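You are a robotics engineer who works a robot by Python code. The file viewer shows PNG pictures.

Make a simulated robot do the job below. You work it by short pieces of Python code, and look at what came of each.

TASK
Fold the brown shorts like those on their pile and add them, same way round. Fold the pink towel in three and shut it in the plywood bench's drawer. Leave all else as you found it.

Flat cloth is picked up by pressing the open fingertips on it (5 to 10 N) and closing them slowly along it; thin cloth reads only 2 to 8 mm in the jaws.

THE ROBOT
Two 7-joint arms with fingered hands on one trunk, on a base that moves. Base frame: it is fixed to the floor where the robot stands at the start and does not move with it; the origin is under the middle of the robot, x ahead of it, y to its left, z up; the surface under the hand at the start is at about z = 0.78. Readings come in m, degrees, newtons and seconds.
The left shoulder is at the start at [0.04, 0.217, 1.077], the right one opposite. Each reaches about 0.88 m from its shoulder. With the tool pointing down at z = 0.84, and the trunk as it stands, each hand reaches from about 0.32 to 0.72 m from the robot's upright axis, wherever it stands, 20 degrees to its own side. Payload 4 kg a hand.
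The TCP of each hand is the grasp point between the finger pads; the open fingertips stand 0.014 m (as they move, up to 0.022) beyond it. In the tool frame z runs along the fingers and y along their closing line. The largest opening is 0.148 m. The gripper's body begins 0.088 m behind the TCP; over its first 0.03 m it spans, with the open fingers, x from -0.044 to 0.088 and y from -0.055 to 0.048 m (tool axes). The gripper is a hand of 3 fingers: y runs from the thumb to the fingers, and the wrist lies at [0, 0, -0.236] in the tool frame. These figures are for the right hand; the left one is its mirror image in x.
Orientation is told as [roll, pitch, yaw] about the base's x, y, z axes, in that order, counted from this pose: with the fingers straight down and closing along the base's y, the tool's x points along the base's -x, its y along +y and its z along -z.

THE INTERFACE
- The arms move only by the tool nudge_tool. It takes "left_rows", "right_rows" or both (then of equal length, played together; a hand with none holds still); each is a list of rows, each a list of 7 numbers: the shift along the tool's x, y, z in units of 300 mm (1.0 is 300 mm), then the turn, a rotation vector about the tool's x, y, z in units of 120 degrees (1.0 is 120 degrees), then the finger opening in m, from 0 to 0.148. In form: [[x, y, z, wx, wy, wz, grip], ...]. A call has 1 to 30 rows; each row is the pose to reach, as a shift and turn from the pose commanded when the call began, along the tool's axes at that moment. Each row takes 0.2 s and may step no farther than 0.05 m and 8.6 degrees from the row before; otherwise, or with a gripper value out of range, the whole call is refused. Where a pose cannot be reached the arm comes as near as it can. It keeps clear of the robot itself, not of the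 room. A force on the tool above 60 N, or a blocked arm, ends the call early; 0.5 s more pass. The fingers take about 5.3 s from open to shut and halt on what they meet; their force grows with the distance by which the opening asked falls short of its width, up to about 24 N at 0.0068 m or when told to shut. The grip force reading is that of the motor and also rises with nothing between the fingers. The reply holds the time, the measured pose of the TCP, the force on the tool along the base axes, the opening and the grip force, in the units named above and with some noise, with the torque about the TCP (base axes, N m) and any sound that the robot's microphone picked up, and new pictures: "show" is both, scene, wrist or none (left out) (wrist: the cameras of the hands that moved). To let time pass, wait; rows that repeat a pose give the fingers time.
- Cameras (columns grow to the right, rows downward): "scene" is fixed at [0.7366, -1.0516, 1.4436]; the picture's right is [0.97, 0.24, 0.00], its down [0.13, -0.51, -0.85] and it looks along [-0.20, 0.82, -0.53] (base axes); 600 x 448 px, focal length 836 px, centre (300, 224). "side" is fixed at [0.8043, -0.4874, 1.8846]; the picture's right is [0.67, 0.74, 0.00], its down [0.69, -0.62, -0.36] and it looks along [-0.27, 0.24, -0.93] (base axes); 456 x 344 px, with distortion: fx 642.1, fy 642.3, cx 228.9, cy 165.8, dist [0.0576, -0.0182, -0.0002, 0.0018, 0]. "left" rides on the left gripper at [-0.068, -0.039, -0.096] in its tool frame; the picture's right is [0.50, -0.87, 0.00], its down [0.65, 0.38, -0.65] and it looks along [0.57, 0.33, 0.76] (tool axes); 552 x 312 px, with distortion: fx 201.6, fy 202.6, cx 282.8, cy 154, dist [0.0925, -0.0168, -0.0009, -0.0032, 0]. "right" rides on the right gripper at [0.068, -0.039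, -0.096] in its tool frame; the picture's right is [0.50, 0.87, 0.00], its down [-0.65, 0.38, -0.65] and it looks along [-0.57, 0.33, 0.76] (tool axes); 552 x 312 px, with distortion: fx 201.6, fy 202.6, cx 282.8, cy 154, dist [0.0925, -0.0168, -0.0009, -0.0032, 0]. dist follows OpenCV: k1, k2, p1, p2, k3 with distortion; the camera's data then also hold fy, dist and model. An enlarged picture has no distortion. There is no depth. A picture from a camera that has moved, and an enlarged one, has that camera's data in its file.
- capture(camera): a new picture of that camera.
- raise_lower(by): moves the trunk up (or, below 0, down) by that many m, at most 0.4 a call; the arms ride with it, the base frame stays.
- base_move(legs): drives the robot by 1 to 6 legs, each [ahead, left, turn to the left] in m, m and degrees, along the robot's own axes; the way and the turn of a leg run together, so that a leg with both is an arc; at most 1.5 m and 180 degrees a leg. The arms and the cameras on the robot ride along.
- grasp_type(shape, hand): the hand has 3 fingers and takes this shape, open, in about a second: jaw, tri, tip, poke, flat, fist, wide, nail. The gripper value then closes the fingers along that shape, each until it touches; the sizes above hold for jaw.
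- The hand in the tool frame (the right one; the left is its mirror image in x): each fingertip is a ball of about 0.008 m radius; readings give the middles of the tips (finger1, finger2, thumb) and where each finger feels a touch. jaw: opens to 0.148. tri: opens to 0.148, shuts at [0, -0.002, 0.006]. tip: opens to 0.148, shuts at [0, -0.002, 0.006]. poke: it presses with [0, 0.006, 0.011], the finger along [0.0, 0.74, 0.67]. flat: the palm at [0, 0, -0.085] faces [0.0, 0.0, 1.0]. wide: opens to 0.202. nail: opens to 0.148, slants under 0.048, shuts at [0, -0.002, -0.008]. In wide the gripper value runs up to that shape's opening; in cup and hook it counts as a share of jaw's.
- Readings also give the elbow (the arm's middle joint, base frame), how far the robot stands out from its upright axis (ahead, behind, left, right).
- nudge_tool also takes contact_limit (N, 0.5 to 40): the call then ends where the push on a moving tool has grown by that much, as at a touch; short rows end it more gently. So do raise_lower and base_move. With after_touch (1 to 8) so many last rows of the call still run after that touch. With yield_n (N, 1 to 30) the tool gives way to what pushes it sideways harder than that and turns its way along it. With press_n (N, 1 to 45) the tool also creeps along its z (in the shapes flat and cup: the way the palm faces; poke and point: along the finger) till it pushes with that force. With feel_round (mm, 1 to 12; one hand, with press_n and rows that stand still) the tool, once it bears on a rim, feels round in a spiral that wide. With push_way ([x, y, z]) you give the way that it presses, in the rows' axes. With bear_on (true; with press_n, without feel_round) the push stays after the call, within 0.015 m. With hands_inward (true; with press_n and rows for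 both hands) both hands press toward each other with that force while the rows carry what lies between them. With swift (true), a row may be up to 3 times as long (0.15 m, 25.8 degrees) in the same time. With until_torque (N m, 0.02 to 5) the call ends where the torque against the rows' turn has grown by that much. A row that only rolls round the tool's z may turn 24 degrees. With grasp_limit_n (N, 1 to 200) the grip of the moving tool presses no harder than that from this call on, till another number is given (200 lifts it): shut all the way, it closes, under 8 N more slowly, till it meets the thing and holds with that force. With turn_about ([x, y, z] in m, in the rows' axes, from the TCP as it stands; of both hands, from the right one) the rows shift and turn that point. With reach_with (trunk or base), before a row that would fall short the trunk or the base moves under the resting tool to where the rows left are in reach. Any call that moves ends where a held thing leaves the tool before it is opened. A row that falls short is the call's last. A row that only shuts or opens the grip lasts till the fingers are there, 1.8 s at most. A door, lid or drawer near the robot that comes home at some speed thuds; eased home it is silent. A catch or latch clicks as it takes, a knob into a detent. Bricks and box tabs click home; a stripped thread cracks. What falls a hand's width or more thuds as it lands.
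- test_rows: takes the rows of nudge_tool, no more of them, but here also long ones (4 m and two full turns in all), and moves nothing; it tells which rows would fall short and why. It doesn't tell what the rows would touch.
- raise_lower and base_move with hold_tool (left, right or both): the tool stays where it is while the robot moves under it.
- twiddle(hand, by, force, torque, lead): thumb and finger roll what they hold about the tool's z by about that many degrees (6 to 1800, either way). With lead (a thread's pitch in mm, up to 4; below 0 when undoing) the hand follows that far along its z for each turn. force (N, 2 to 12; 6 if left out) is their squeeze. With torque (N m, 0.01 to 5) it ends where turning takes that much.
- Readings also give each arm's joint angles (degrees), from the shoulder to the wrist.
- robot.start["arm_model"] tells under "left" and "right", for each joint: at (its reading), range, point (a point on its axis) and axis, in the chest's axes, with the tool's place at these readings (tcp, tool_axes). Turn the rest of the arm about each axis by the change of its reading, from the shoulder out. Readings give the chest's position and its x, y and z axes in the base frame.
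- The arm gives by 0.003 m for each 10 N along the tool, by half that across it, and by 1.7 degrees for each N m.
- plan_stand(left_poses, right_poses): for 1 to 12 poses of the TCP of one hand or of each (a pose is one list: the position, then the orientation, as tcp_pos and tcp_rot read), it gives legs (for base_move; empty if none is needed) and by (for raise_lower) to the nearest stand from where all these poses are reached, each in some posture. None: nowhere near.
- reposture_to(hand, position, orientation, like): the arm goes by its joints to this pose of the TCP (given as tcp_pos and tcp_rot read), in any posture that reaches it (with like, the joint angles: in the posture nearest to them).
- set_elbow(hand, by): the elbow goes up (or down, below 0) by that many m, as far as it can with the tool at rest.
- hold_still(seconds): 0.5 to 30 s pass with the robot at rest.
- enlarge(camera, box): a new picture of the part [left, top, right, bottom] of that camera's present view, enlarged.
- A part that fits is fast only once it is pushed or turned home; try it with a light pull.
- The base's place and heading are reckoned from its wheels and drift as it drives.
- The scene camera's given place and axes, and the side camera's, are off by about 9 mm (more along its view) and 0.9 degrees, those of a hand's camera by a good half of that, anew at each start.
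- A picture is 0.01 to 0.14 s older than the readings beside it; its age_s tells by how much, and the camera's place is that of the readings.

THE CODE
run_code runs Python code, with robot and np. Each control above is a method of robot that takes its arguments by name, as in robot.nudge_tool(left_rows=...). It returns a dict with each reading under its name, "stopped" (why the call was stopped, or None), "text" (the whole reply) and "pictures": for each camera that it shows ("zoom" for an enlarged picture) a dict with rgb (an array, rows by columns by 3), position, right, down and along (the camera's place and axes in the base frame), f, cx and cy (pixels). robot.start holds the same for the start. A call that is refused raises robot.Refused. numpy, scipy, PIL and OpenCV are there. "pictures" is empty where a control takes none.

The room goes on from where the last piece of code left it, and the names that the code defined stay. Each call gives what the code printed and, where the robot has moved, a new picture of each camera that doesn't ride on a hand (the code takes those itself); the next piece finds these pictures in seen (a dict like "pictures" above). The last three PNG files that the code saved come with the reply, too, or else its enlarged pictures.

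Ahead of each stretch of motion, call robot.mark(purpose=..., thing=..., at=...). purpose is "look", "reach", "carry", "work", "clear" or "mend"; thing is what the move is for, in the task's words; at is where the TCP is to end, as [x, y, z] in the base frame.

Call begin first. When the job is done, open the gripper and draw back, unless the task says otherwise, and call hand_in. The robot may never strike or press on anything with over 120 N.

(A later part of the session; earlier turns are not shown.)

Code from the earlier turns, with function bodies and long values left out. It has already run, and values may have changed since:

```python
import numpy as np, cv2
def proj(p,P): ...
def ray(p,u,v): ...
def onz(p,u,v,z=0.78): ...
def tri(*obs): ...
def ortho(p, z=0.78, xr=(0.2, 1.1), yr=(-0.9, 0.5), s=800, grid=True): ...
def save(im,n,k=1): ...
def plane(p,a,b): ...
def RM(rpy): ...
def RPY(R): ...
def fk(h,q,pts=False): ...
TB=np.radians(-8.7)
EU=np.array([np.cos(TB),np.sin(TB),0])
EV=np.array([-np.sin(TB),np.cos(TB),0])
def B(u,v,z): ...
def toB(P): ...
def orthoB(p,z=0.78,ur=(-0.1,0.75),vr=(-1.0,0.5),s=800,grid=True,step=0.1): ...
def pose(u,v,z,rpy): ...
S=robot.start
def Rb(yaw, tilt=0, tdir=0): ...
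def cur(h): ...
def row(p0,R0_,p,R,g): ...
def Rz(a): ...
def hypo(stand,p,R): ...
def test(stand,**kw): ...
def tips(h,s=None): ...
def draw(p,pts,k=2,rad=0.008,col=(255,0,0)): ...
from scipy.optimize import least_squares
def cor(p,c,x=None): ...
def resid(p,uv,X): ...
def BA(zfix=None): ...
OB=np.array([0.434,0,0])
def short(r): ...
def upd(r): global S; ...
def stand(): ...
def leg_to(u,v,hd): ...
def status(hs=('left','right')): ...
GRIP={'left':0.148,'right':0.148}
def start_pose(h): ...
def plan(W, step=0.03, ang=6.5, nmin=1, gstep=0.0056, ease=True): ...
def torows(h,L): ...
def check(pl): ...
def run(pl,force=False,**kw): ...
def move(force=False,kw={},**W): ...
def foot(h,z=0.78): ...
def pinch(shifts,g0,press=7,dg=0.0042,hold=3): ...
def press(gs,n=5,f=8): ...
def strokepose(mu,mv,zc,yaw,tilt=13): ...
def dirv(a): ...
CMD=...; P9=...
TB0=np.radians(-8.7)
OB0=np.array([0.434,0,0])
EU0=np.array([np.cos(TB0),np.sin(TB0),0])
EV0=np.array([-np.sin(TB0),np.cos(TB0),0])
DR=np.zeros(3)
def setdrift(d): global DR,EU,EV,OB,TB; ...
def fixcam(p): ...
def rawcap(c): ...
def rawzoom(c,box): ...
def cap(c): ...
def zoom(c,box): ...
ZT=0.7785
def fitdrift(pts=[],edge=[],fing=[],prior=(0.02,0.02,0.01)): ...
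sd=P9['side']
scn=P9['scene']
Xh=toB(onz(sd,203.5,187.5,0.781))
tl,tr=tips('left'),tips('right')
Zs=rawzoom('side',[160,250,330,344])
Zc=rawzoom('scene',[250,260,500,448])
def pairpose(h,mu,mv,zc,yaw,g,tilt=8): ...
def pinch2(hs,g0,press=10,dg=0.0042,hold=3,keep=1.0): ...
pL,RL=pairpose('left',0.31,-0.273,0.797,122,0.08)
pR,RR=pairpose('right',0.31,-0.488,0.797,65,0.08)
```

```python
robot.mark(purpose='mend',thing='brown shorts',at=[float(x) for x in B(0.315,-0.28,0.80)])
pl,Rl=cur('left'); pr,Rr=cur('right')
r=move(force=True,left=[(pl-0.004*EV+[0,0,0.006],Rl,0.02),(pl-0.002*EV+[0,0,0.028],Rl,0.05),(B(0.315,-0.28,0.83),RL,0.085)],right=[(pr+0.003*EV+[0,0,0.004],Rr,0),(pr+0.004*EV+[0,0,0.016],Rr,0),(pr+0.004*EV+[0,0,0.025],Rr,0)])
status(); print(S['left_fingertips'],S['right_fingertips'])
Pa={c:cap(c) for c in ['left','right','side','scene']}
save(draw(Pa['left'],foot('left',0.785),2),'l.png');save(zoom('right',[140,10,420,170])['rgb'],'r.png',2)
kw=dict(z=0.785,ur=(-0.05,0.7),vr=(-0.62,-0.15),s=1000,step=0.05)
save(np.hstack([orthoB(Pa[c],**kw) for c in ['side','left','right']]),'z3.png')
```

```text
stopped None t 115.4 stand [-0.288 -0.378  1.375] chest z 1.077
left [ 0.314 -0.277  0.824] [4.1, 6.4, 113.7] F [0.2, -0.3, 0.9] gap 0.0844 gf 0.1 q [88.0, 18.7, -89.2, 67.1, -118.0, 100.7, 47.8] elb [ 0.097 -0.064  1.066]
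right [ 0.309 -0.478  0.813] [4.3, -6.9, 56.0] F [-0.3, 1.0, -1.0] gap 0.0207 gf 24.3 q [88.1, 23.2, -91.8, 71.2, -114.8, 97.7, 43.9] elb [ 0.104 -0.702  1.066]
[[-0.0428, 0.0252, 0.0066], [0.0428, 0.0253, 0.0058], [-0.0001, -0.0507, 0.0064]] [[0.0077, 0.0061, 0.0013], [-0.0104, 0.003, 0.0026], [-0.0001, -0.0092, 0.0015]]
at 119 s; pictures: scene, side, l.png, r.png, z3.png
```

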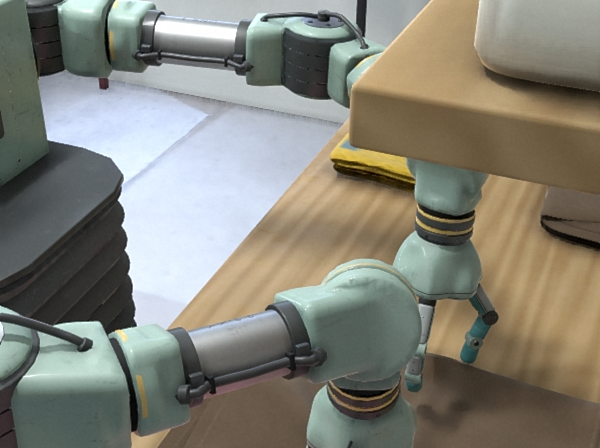

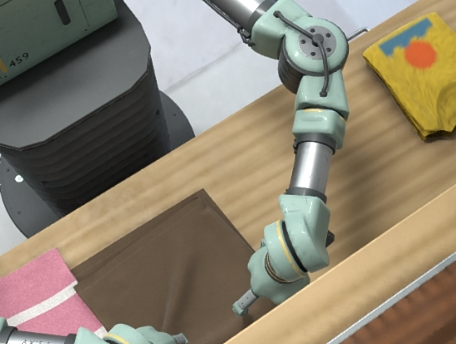

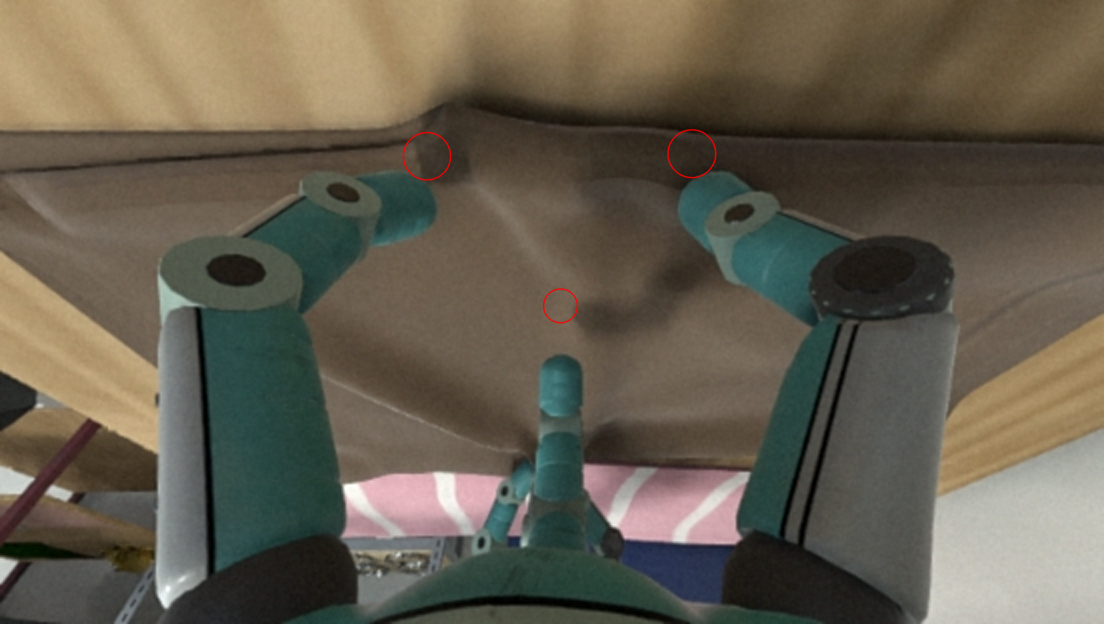

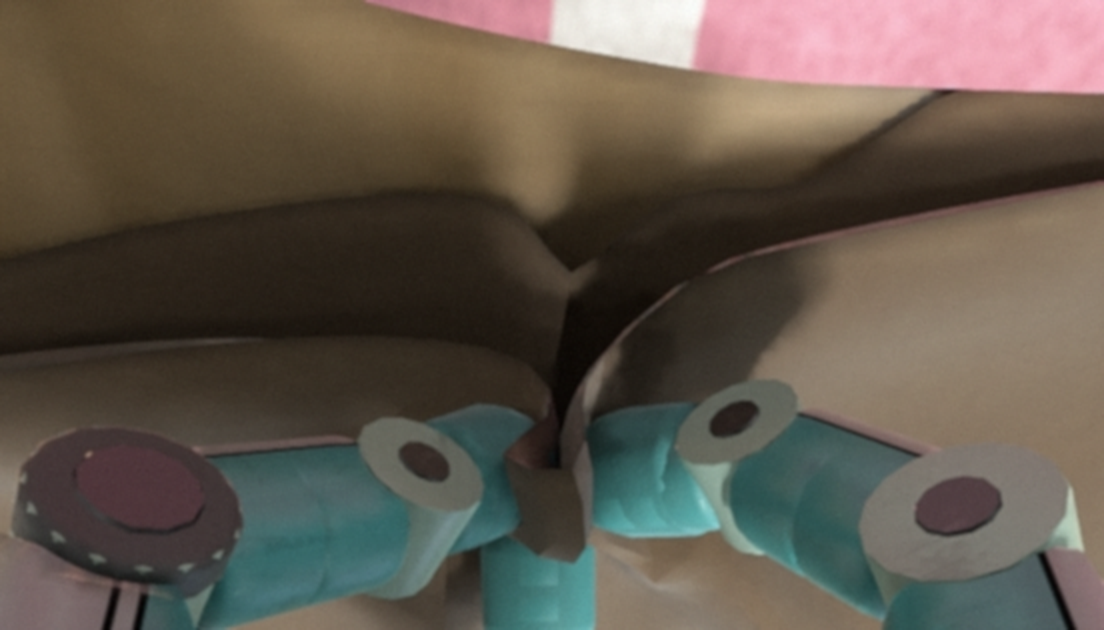

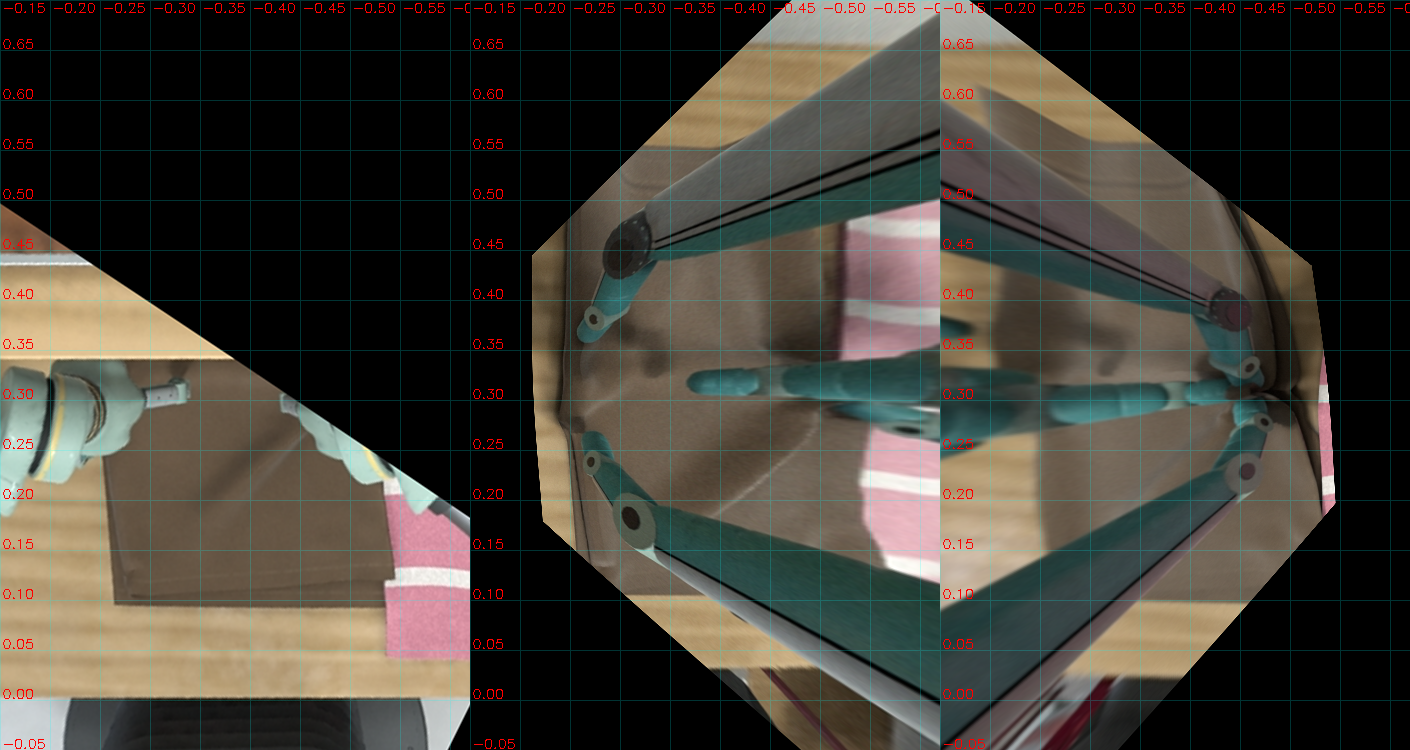

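```python
pL,RL=pairpose('left',0.318,-0.2555,0.797,124,0.09)
r=move(left=[(pL+[0,0,0.01],RL,0.09),(pL,RL,0.09)],step=0.01)
press({'left':0.09},n=6,f=10); status(['left'])
print([toB(t) for t in tips('left')])
save(cap('left')['rgb'],'l0.png',2)
r=pinch2(['left'],0.09,press=10,keep=0.8)
status(); print(S['left_fingertips'],S['right_fingertips'])
save(zoom('left',[140,40,420,200])['rgb'],'l.png',2);save(cap('right')['rgb'],'r.png',2)
```

```text
stopped None t 126.0 stand [-0.288 -0.378  1.375] chest z 1.077
left [ 0.321 -0.281  0.802] [3.9, 6.8, 115.3] F [-0.5, 0.7, 9.2] gap 0.0887 gf 0.0 q [85.6, 17.3, -89.0, 64.3, -118.7, 98.1, 49.0] elb [ 0.098 -0.071  1.051]
[array([ 0.274, -0.259,  0.793]), array([ 0.324, -0.334,  0.804]), array([ 0.364, -0.254,  0.792])]
stopped None t 137.4 stand [-0.288 -0.378  1.375] chest z 1.077
left [ 0.321 -0.27   0.796] [4.0, 7.5, 115.2] F [0.4, -6.8, 10.8] gap 0.0205 gf 24.7 q [84.8, 19.3, -88.8, 65.6, -118.4, 96.9, 48.6] elb [ 0.095 -0.06   1.046]
right [ 0.309 -0.477  0.813] [4.3, -7.0, 56.1] F [0.6, 4.3, -0.1] gap 0.0205 gf 23.5 q [88.0, 23.0, -91.8, 70.9, -114.7, 97.6, 43.8] elb [ 0.104 -0.7    1.065]
[[-0.0056, 0.0091, 0.0027], [0.0111, 0.0057, 0.0017], [0.0006, -0.0117, 0.0037]] [[0.0086, 0.0054, 0.0013], [-0.0104, 0.003, 0.0026], [-0.0001, -0.0092, 0.0015]]
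at 137 s; pictures: scene, side, l0.png, l.png, r.png
```

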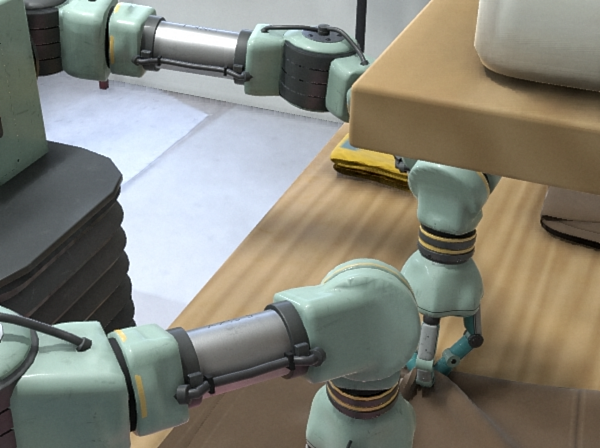

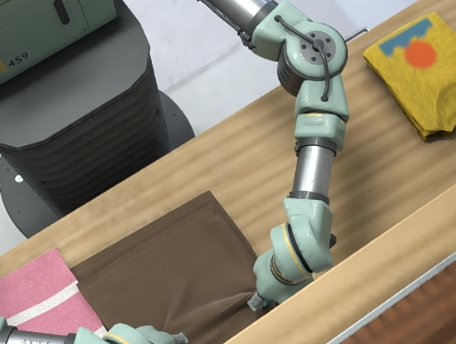

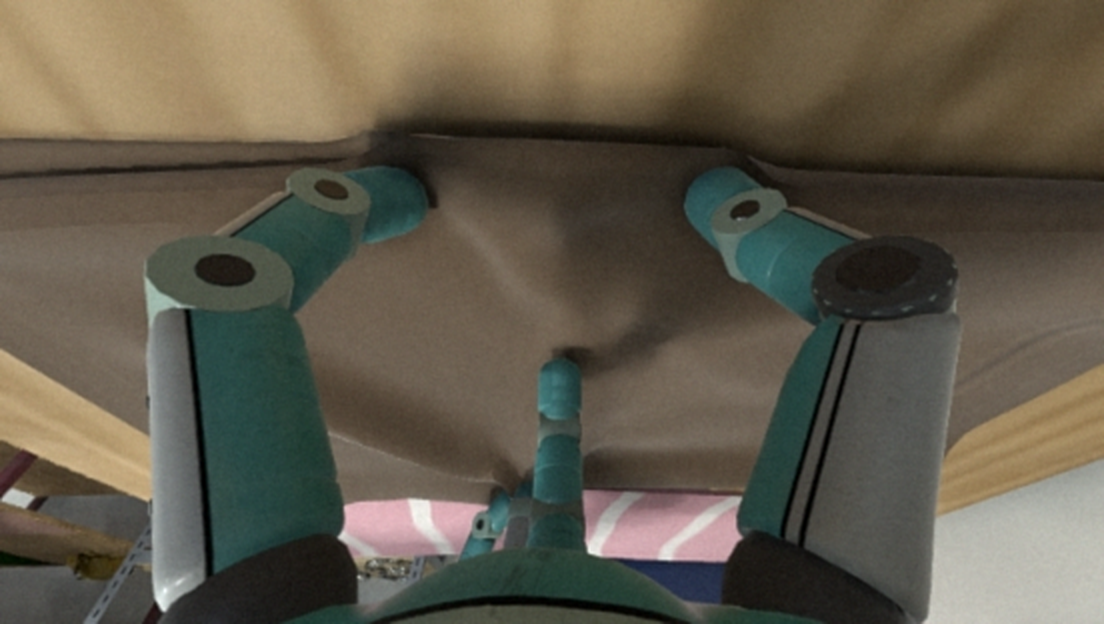

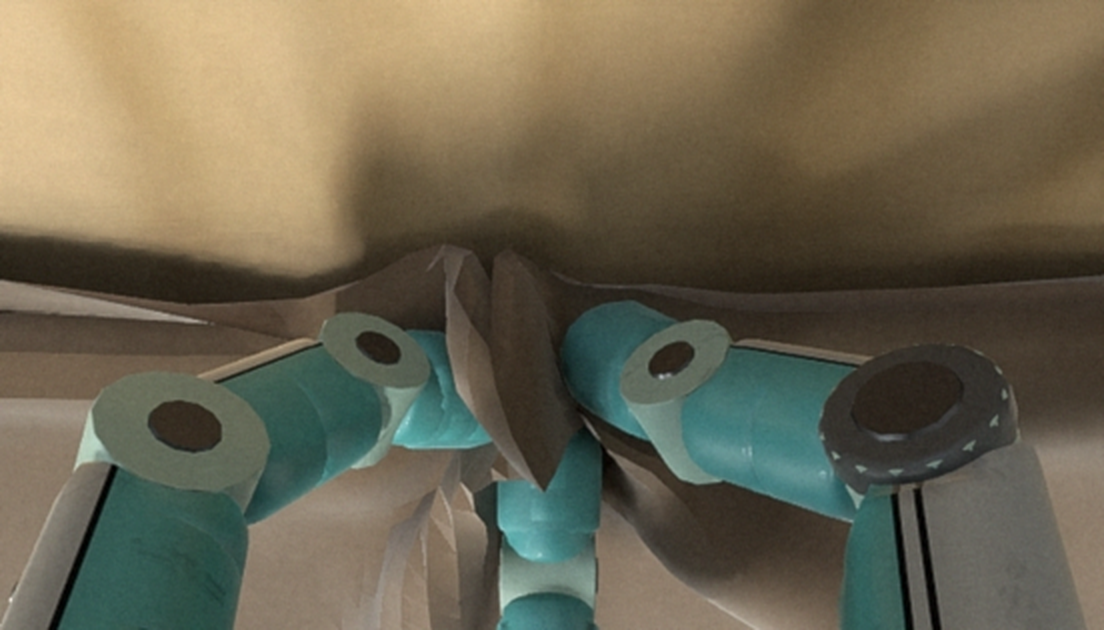

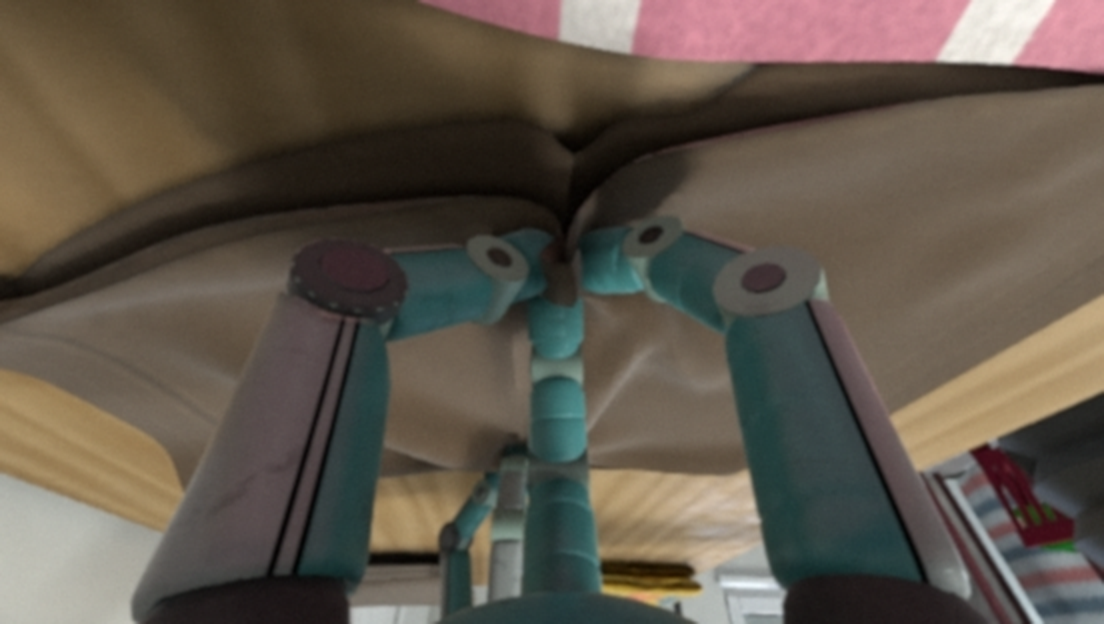

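```python
robot.mark(purpose='mend',thing='brown shorts',at=[float(x) for x in B(0.31,-0.485,0.80)])
pr,Rr=cur('right'); CMD['right']=None
pR,RR=pairpose('right',0.31,-0.503,0.797,66,0.078,7)
r=move(force=True,right=[(pr+0.004*EV+[0,0,-0.002],Rr,0.015),(pr+0.004*EV+[0,0,0.004],Rr,0.04),(pR+[0,0,0.024],RR,0.078)])
status(); print(S['left_fingertips'],S['right_fingertips'])
Pa={c:cap(c) for c in ['left','right','side','scene']}
save(draw(Pa['right'],foot('right',0.782),2),'r.png')
Zr=zoom('right',[140,0,420,160]); save(draw(Zr,foot('right',0.782),2),'r2.png')
kw=dict(z=0.782,ur=(-0.05,0.7),vr=(-0.62,-0.15),s=1000,step=0.05)
save(np.hstack([orthoB(Pa[c],**kw) for c in ['side','left','right']]),'z3.png')
print([toB(t) for t in tips('right')])
```

```text
stopped None t 141.0 stand [-0.288 -0.378  1.375] chest z 1.077
left [ 0.32  -0.268  0.796] [3.9, 7.4, 115.3] F [1.1, -3.7, 11.6] gap 0.0205 gf 23.9 q [84.8, 19.5, -88.8, 65.7, -118.5, 96.9, 48.8] elb [ 0.095 -0.059  1.046]
right [ 0.308 -0.482  0.83 ] [3.3, -6.1, 56.6] F [0.0, 0.6, -0.3] gap 0.0771 gf 0.0 q [90.2, 23.4, -92.5, 72.1, -114.9, 99.4, 43.5] elb [ 0.104 -0.703  1.078]
[[-0.0056, 0.0091, 0.0027], [0.0111, 0.0057, 0.0017], [0.0006, -0.0117, 0.0037]] [[0.0398, 0.0228, 0.0066], [-0.0401, 0.0229, 0.0059], [0.0001, -0.0473, 0.0062]]
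[array([ 0.271, -0.508,  0.82 ]), array([ 0.304, -0.436,  0.829]), array([ 0.351, -0.501,  0.821])]
at 141 s; pictures: scene, side, r.png, r2.png, z3.png
```

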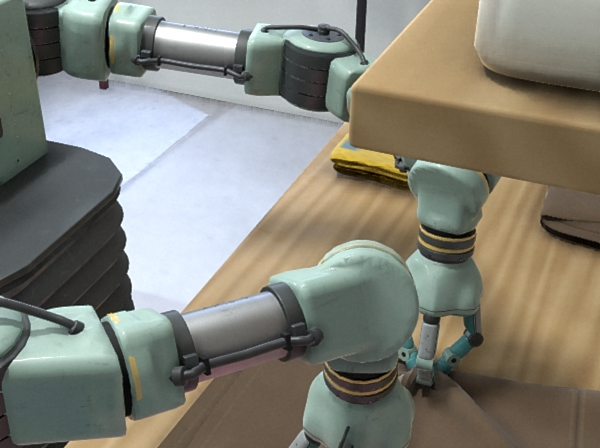

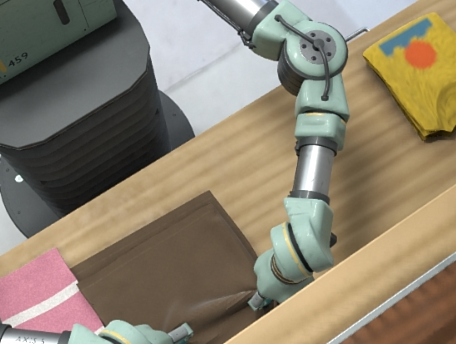

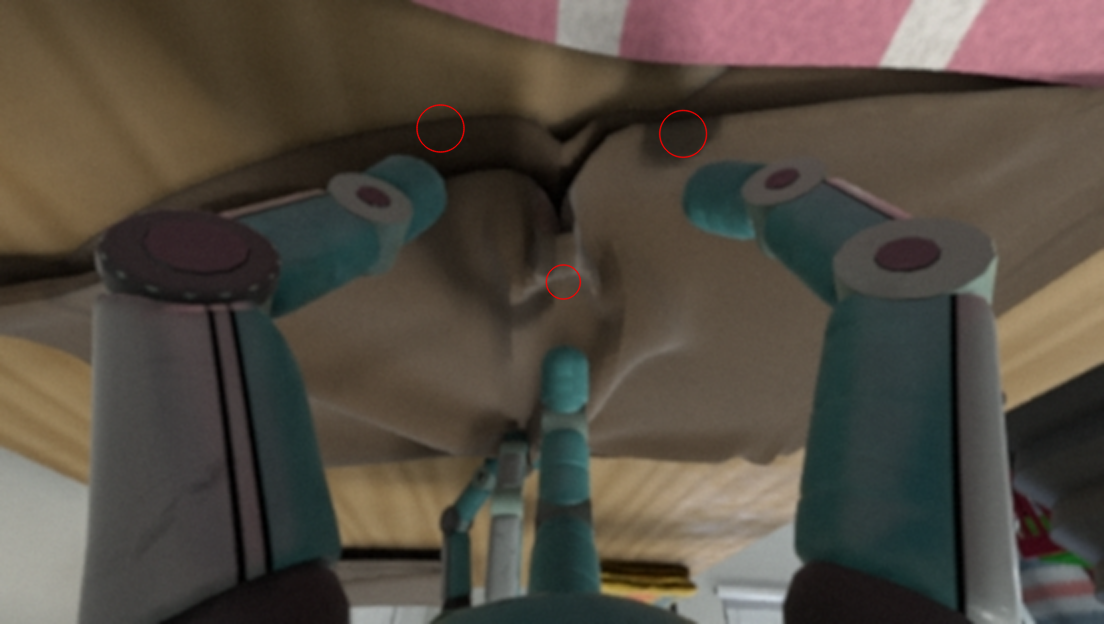

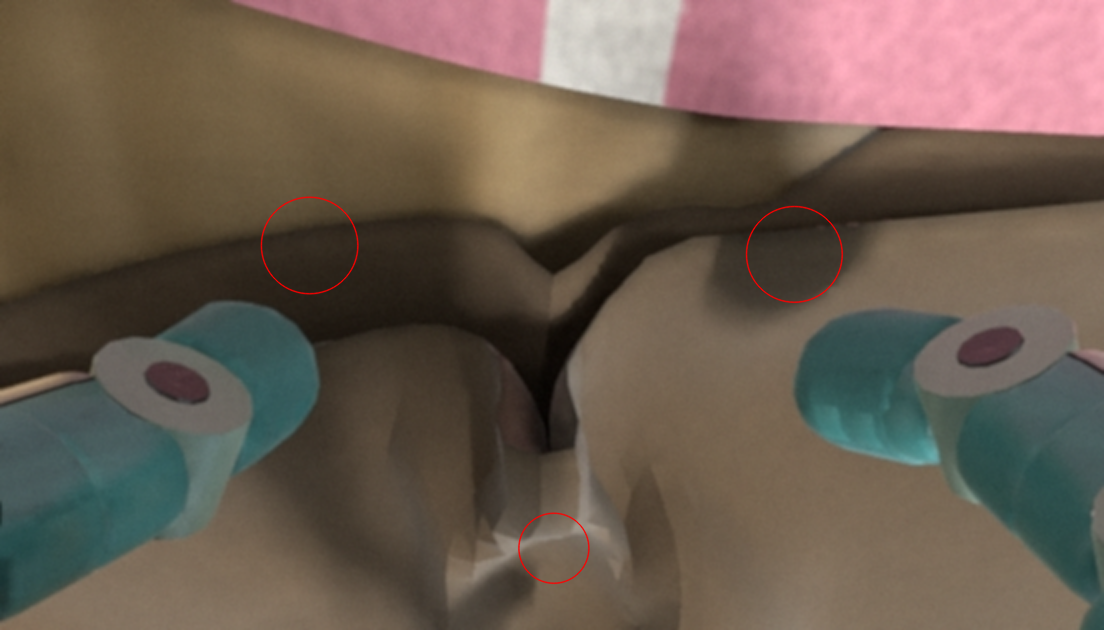

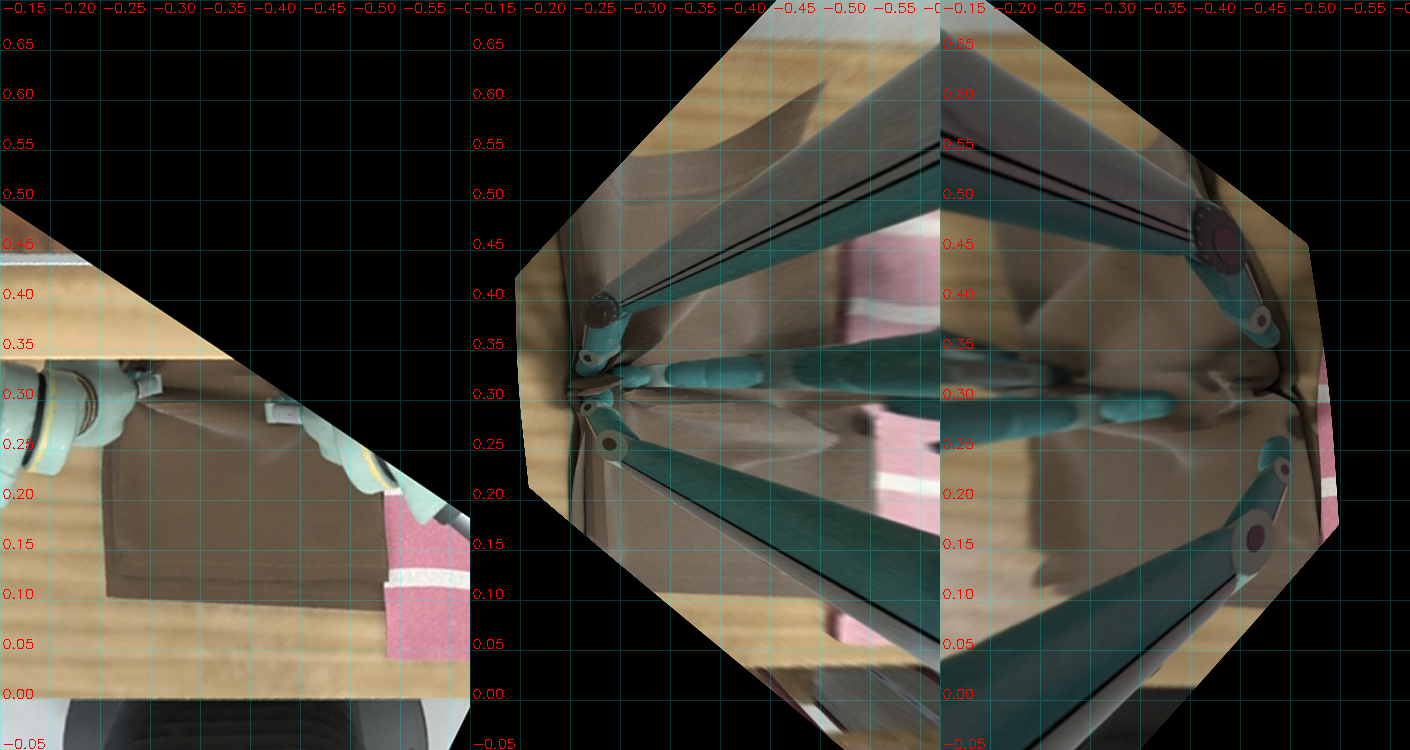

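```python
print([toB(onz(Zr,u/2,v/2,0.782)) for u,v in [(310,226),(200,250),(310,345),(795,225),(780,195),(880,128),(553,272)]])
pR,RR=pairpose('right',0.3085,-0.5005,0.7955,68,0.078,7)
r=move(right=[(pR+[0,0,0.008],RR,0.078),(pR,RR,0.078)],step=0.008)
press({'right':0.078},n=6,f=9); status(['right'])
print([toB(t) for t in tips('right')],S['right_moment'])
Zr2=zoom('right',[140,20,420,180]); save(Zr2['rgb'],'r0.png',2)
```

```text
[array([ 0.351, -0.504,  0.782]), array([ 0.369, -0.498,  0.782]), array([ 0.353, -0.482,  0.782]), array([ 0.272, -0.513,  0.782]), array([ 0.276, -0.517,  0.782]), array([ 0.264, -0.528,  0.782]), array([ 0.31 , -0.501,  0.782])]
stopped None t 143.8 stand [-0.288 -0.378  1.375] chest z 1.0771
right [ 0.306 -0.479  0.799] [3.4, -5.4, 58.8] F [-0.4, -1.1, 8.6] gap 0.0777 gf 0.1 q [87.5, 22.3, -93.4, 70.8, -115.6, 97.1, 42.1] elb [ 0.106 -0.697  1.061]
[array([ 0.269, -0.507,  0.792]), array([ 0.3  , -0.433,  0.799]), array([ 0.35 , -0.496,  0.79 ])] [-0.29, 0.34, 0.07]
at 144 s; pictures: scene, side, r0.png
```

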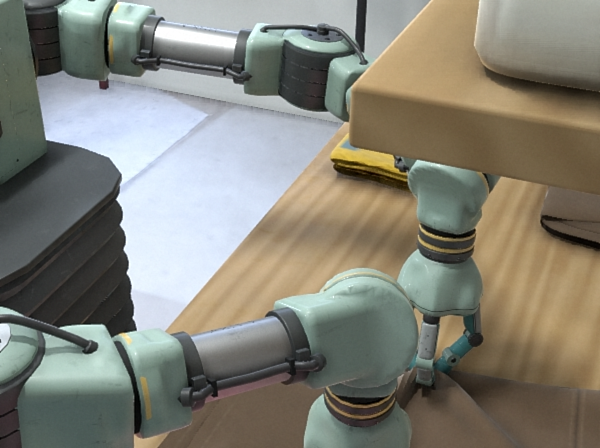

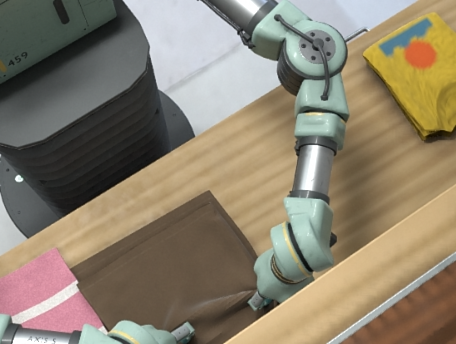

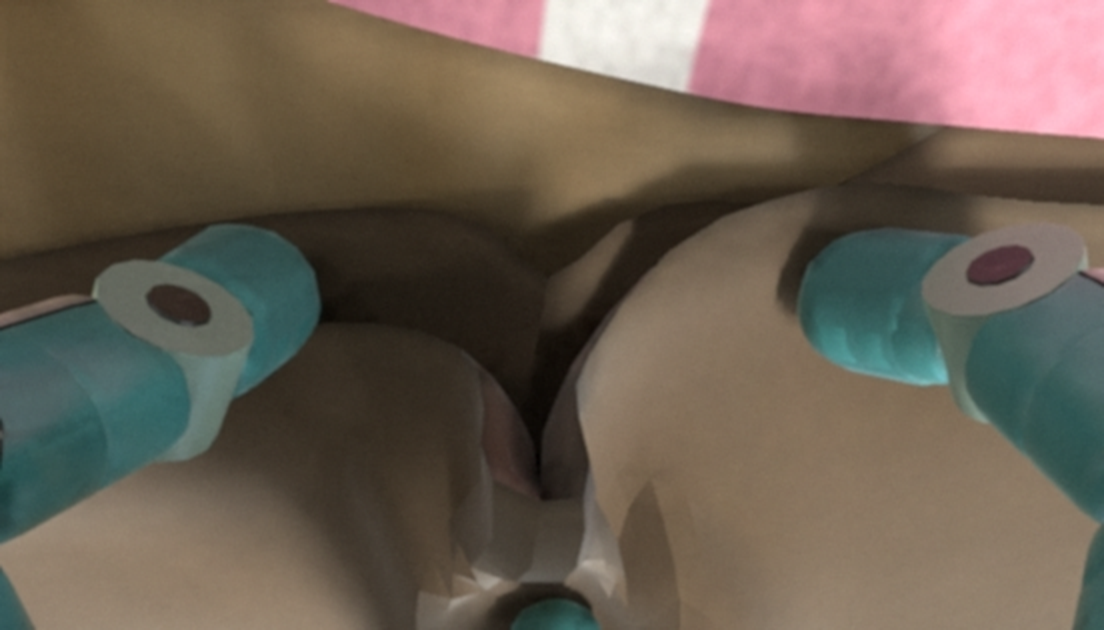

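```python
p,R=cur('right'); w=R.T@EV*2.0/120
r=upd(robot.nudge_tool(right_rows=[[0,0,0,*[float(x) for x in w*s],0.078] for s in (0.5,1,1,1)],press_n=9))
def cop(h):
    M=np.array(S[h+'_moment']);F=np.array(S[h+'_contact_force']); r=np.array([-M[1],M[0],0])/F[2]; return np.array([r@EU,r@EV])
status(['right']); print([toB(t) for t in tips('right')],S['right_moment'],cop('right'))
if cop('right')[0]>-0.02:
    g0=0.078;n=19; d=np.array([0.866,0.5,0])*(g0/2)*0.9/0.3
    rows=[[float(d[0]*k/n),float(d[1]*k/n),0,0,0,0,float(g0*(1-k/n))] for k in range(1,n+1)]
    r=upd(robot.nudge_tool(right_rows=rows+[rows[-1]]*3,press_n=9)); CMD['right']=None; GRIP['right']=0
    status(); print(S['right_fingertips'])
Zr2=zoom('right',[140,20,420,180]); save(Zr2['rgb'],'r0.png',2)
```

```text
stopped None t 144.9 stand [-0.288 -0.378  1.375] chest z 1.077
right [ 0.307 -0.479  0.8  ] [5.1, -5.1, 58.6] F [-1.1, -1.2, 8.2] gap 0.0775 gf 0.1 q [87.5, 21.6, -93.5, 68.2, -114.2, 98.3, 39.7] elb [ 0.107 -0.691  1.061]
[array([ 0.269, -0.508,  0.792]), array([ 0.301, -0.433,  0.799]), array([ 0.35 , -0.496,  0.789])] [-0.23, -0.02, 0.03] [ 0.007 -0.027]
stopped None t 149.5 stand [-0.288 -0.378  1.375] chest z 1.0771
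left [ 0.32  -0.268  0.796] [3.9, 7.4, 115.3] F [-0.1, -5.1, 11.7] gap 0.0205 gf 24.0 q [84.8, 19.4, -88.8, 65.6, -118.5, 96.9, 48.8] elb [ 0.095 -0.059  1.046]
right [ 0.28  -0.495  0.794] [4.8, -6.1, 59.0] F [4.6, 9.8, 9.7] gap 0.0198 gf 23.3 q [86.4, 27.7, -92.7, 79.2, -115.4, 96.3, 45.1] elb [ 0.094 -0.729  1.055]
[[0.0051, 0.004, 0.0004], [-0.0133, 0.0032, 0.0015], [-0.0002, -0.0098, 0.0013]]
at 150 s; pictures: scene, side, r0.png
```

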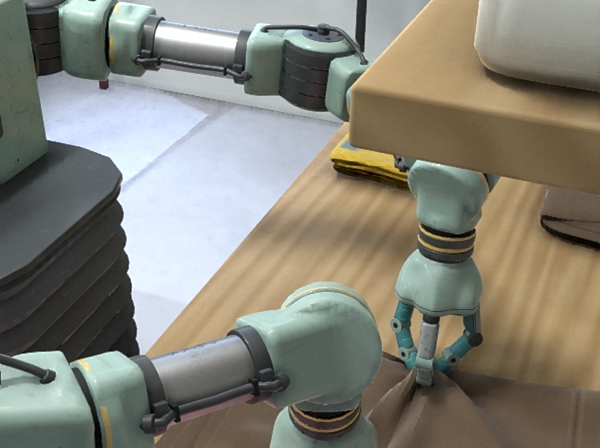

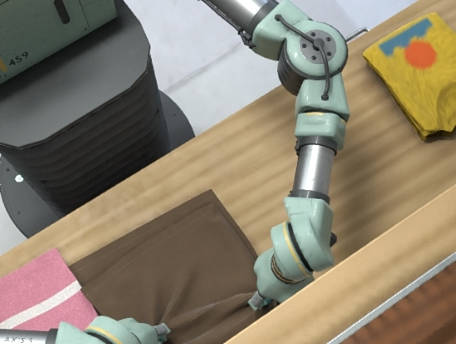

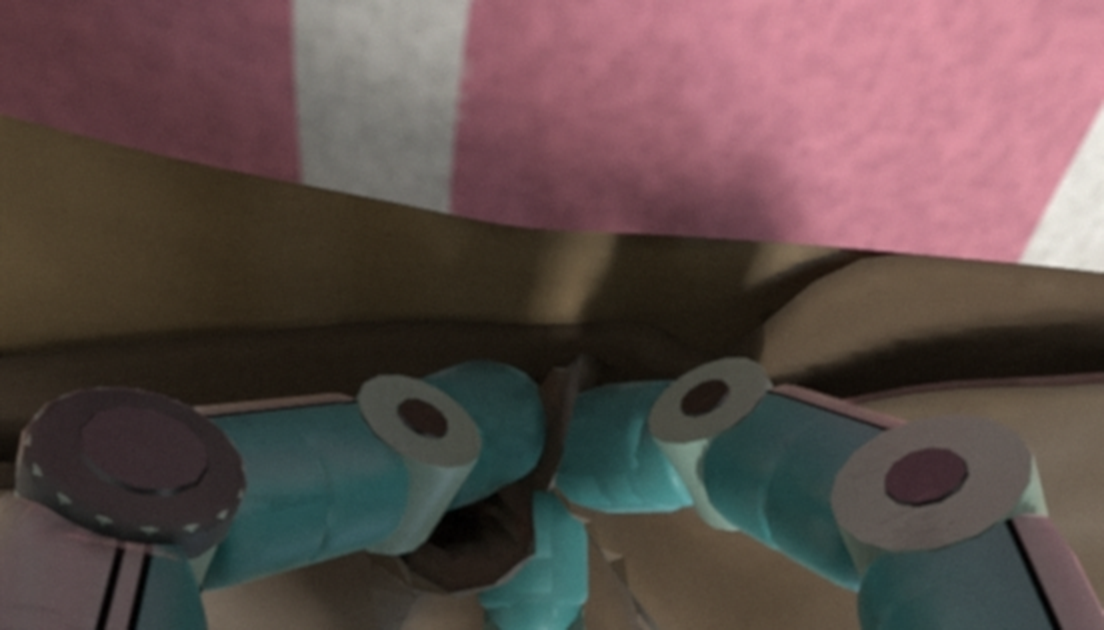

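```python
robot.mark(purpose='work',thing='brown shorts',at=[float(x) for x in B(0.315,-0.27,1.05)])
pl,Rl=cur('left'); pr,Rr=cur('right'); CMD={'left':None,'right':None}
r=move(force=True,left=[(pl+[0,0,0.01],Rl,0),(B(0.318,-0.268,0.835),Rl,0)],right=[(pr+0.003*EV+[0,0,0.01],Rr,0),(B(0.295,-0.487,0.835),Rr,0)],step=0.008)
status(); print(S['left_fingertips'],S['right_fingertips'])
save(zoom('right',[110,0,450,190])['rgb'],'r.png',2); save(zoom('left',[110,0,450,190])['rgb'],'l.png',2)
```

```text
stopped None t 151.7 stand [-0.288 -0.378  1.375] chest z 1.077
left [ 0.318 -0.266  0.828] [4.1, 7.0, 115.5] F [-0.7, -2.4, -0.2] gap 0.0199 gf 23.9 q [88.3, 20.1, -89.1, 67.4, -117.5, 100.3, 48.6] elb [ 0.095 -0.055  1.068]
right [ 0.294 -0.49   0.828] [5.1, -5.3, 58.7] F [-0.7, 2.4, -0.9] gap 0.0179 gf 23.7 q [90.5, 25.3, -93.2, 74.8, -113.6, 100.4, 41.6] elb [ 0.101 -0.715  1.079]
[[-0.0056, 0.0091, 0.0027], [0.0111, 0.0048, 0.0024], [0.0006, -0.0117, 0.0037]] [[0.0051, 0.004, 0.0004], [-0.0113, 0.0027, 0.0015], [-0.0002, -0.0098, 0.0013]]
at 152 s; pictures: scene, side, r.png, l.png
```

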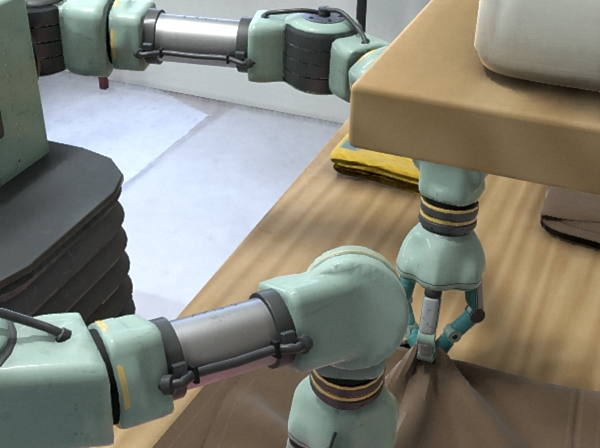

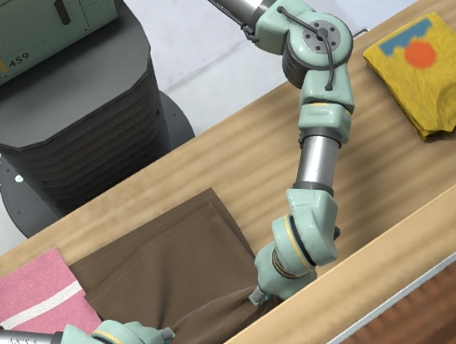

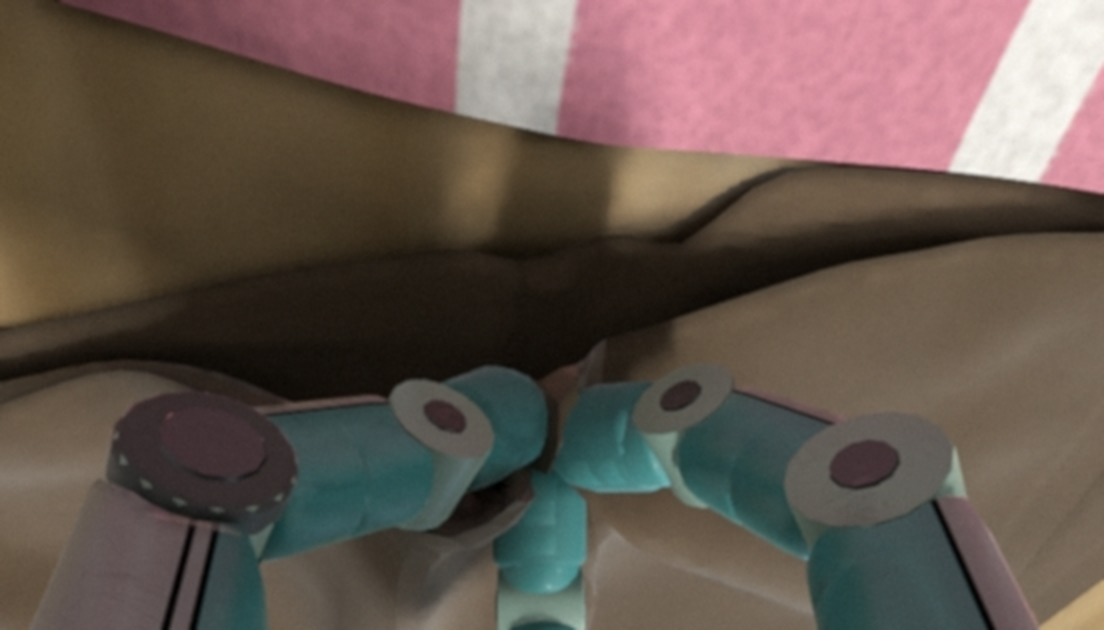

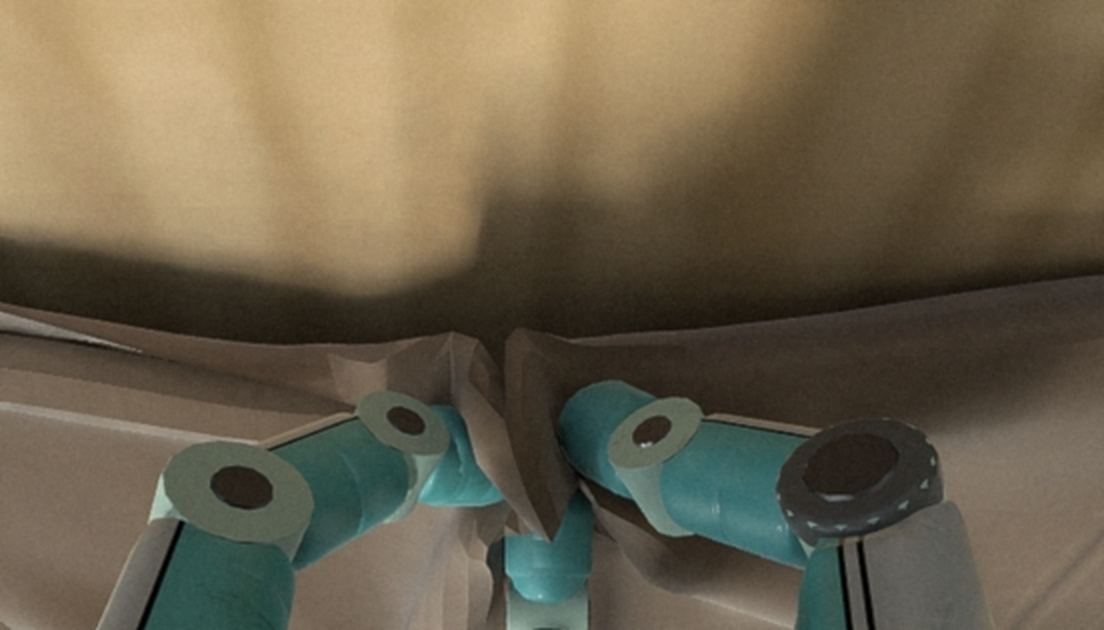

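```python
robot.mark(purpose='mend',thing='brown shorts',at=[float(x) for x in B(0.31,-0.485,0.80)])
pr,Rr=start_pose('right')
pR,RR=pairpose('right',0.31,-0.499,0.795,68,0.08,14)
r=move(force=True,right=[(B(0.303,-0.468,0.82),Rr,0.0),(B(0.305,-0.465,0.815),Rr,0.006),(B(0.305,-0.465,0.822),Rr,0.04),(pR+[0,0,0.026],RR,0.08)],step=0.01)
status(); print(S['left_fingertips'],S['right_fingertips'])
Pa={c:cap(c) for c in ['left','right','side','scene']}
save(draw(Pa['right'],foot('right',0.782),2),'r.png')
Zr=zoom('right',[140,0,420,160]); save(draw(Zr,foot('right',0.782),2),'r2.png')
save(np.hstack([orthoB(Pa[c],**kw) for c in ['side','left','right']]),'z3.png')
print([toB(t) for t in tips('right')])
```

```text
stopped None t 156.0 stand [-0.288 -0.378  1.375] chest z 1.077
left [ 0.318 -0.266  0.828] [4.0, 6.9, 115.5] F [-0.5, -1.0, -0.1] gap 0.0194 gf 24.4 q [88.3, 20.2, -89.1, 67.4, -117.6, 100.3, 48.6] elb [ 0.095 -0.055  1.068]
right [ 0.308 -0.478  0.833] [7.3, -11.9, 58.4] F [-0.4, 0.8, -0.4] gap 0.0787 gf 0.0 q [88.4, 25.6, -89.2, 71.2, -110.1, 97.1, 38.6] elb [ 0.1   -0.716  1.069]
[[-0.0062, 0.0082, 0.002], [0.0111, 0.0048, 0.0024], [0.0006, -0.0117, 0.0037]] [[0.041, 0.0242, 0.006], [-0.0409, 0.0238, 0.0058], [-0.0007, -0.0478, 0.0057]]
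[array([ 0.27 , -0.504,  0.822]), array([ 0.301, -0.431,  0.839]), array([ 0.352, -0.493,  0.822])]
at 156 s; pictures: scene, side, r.png, r2.png, z3.png
```

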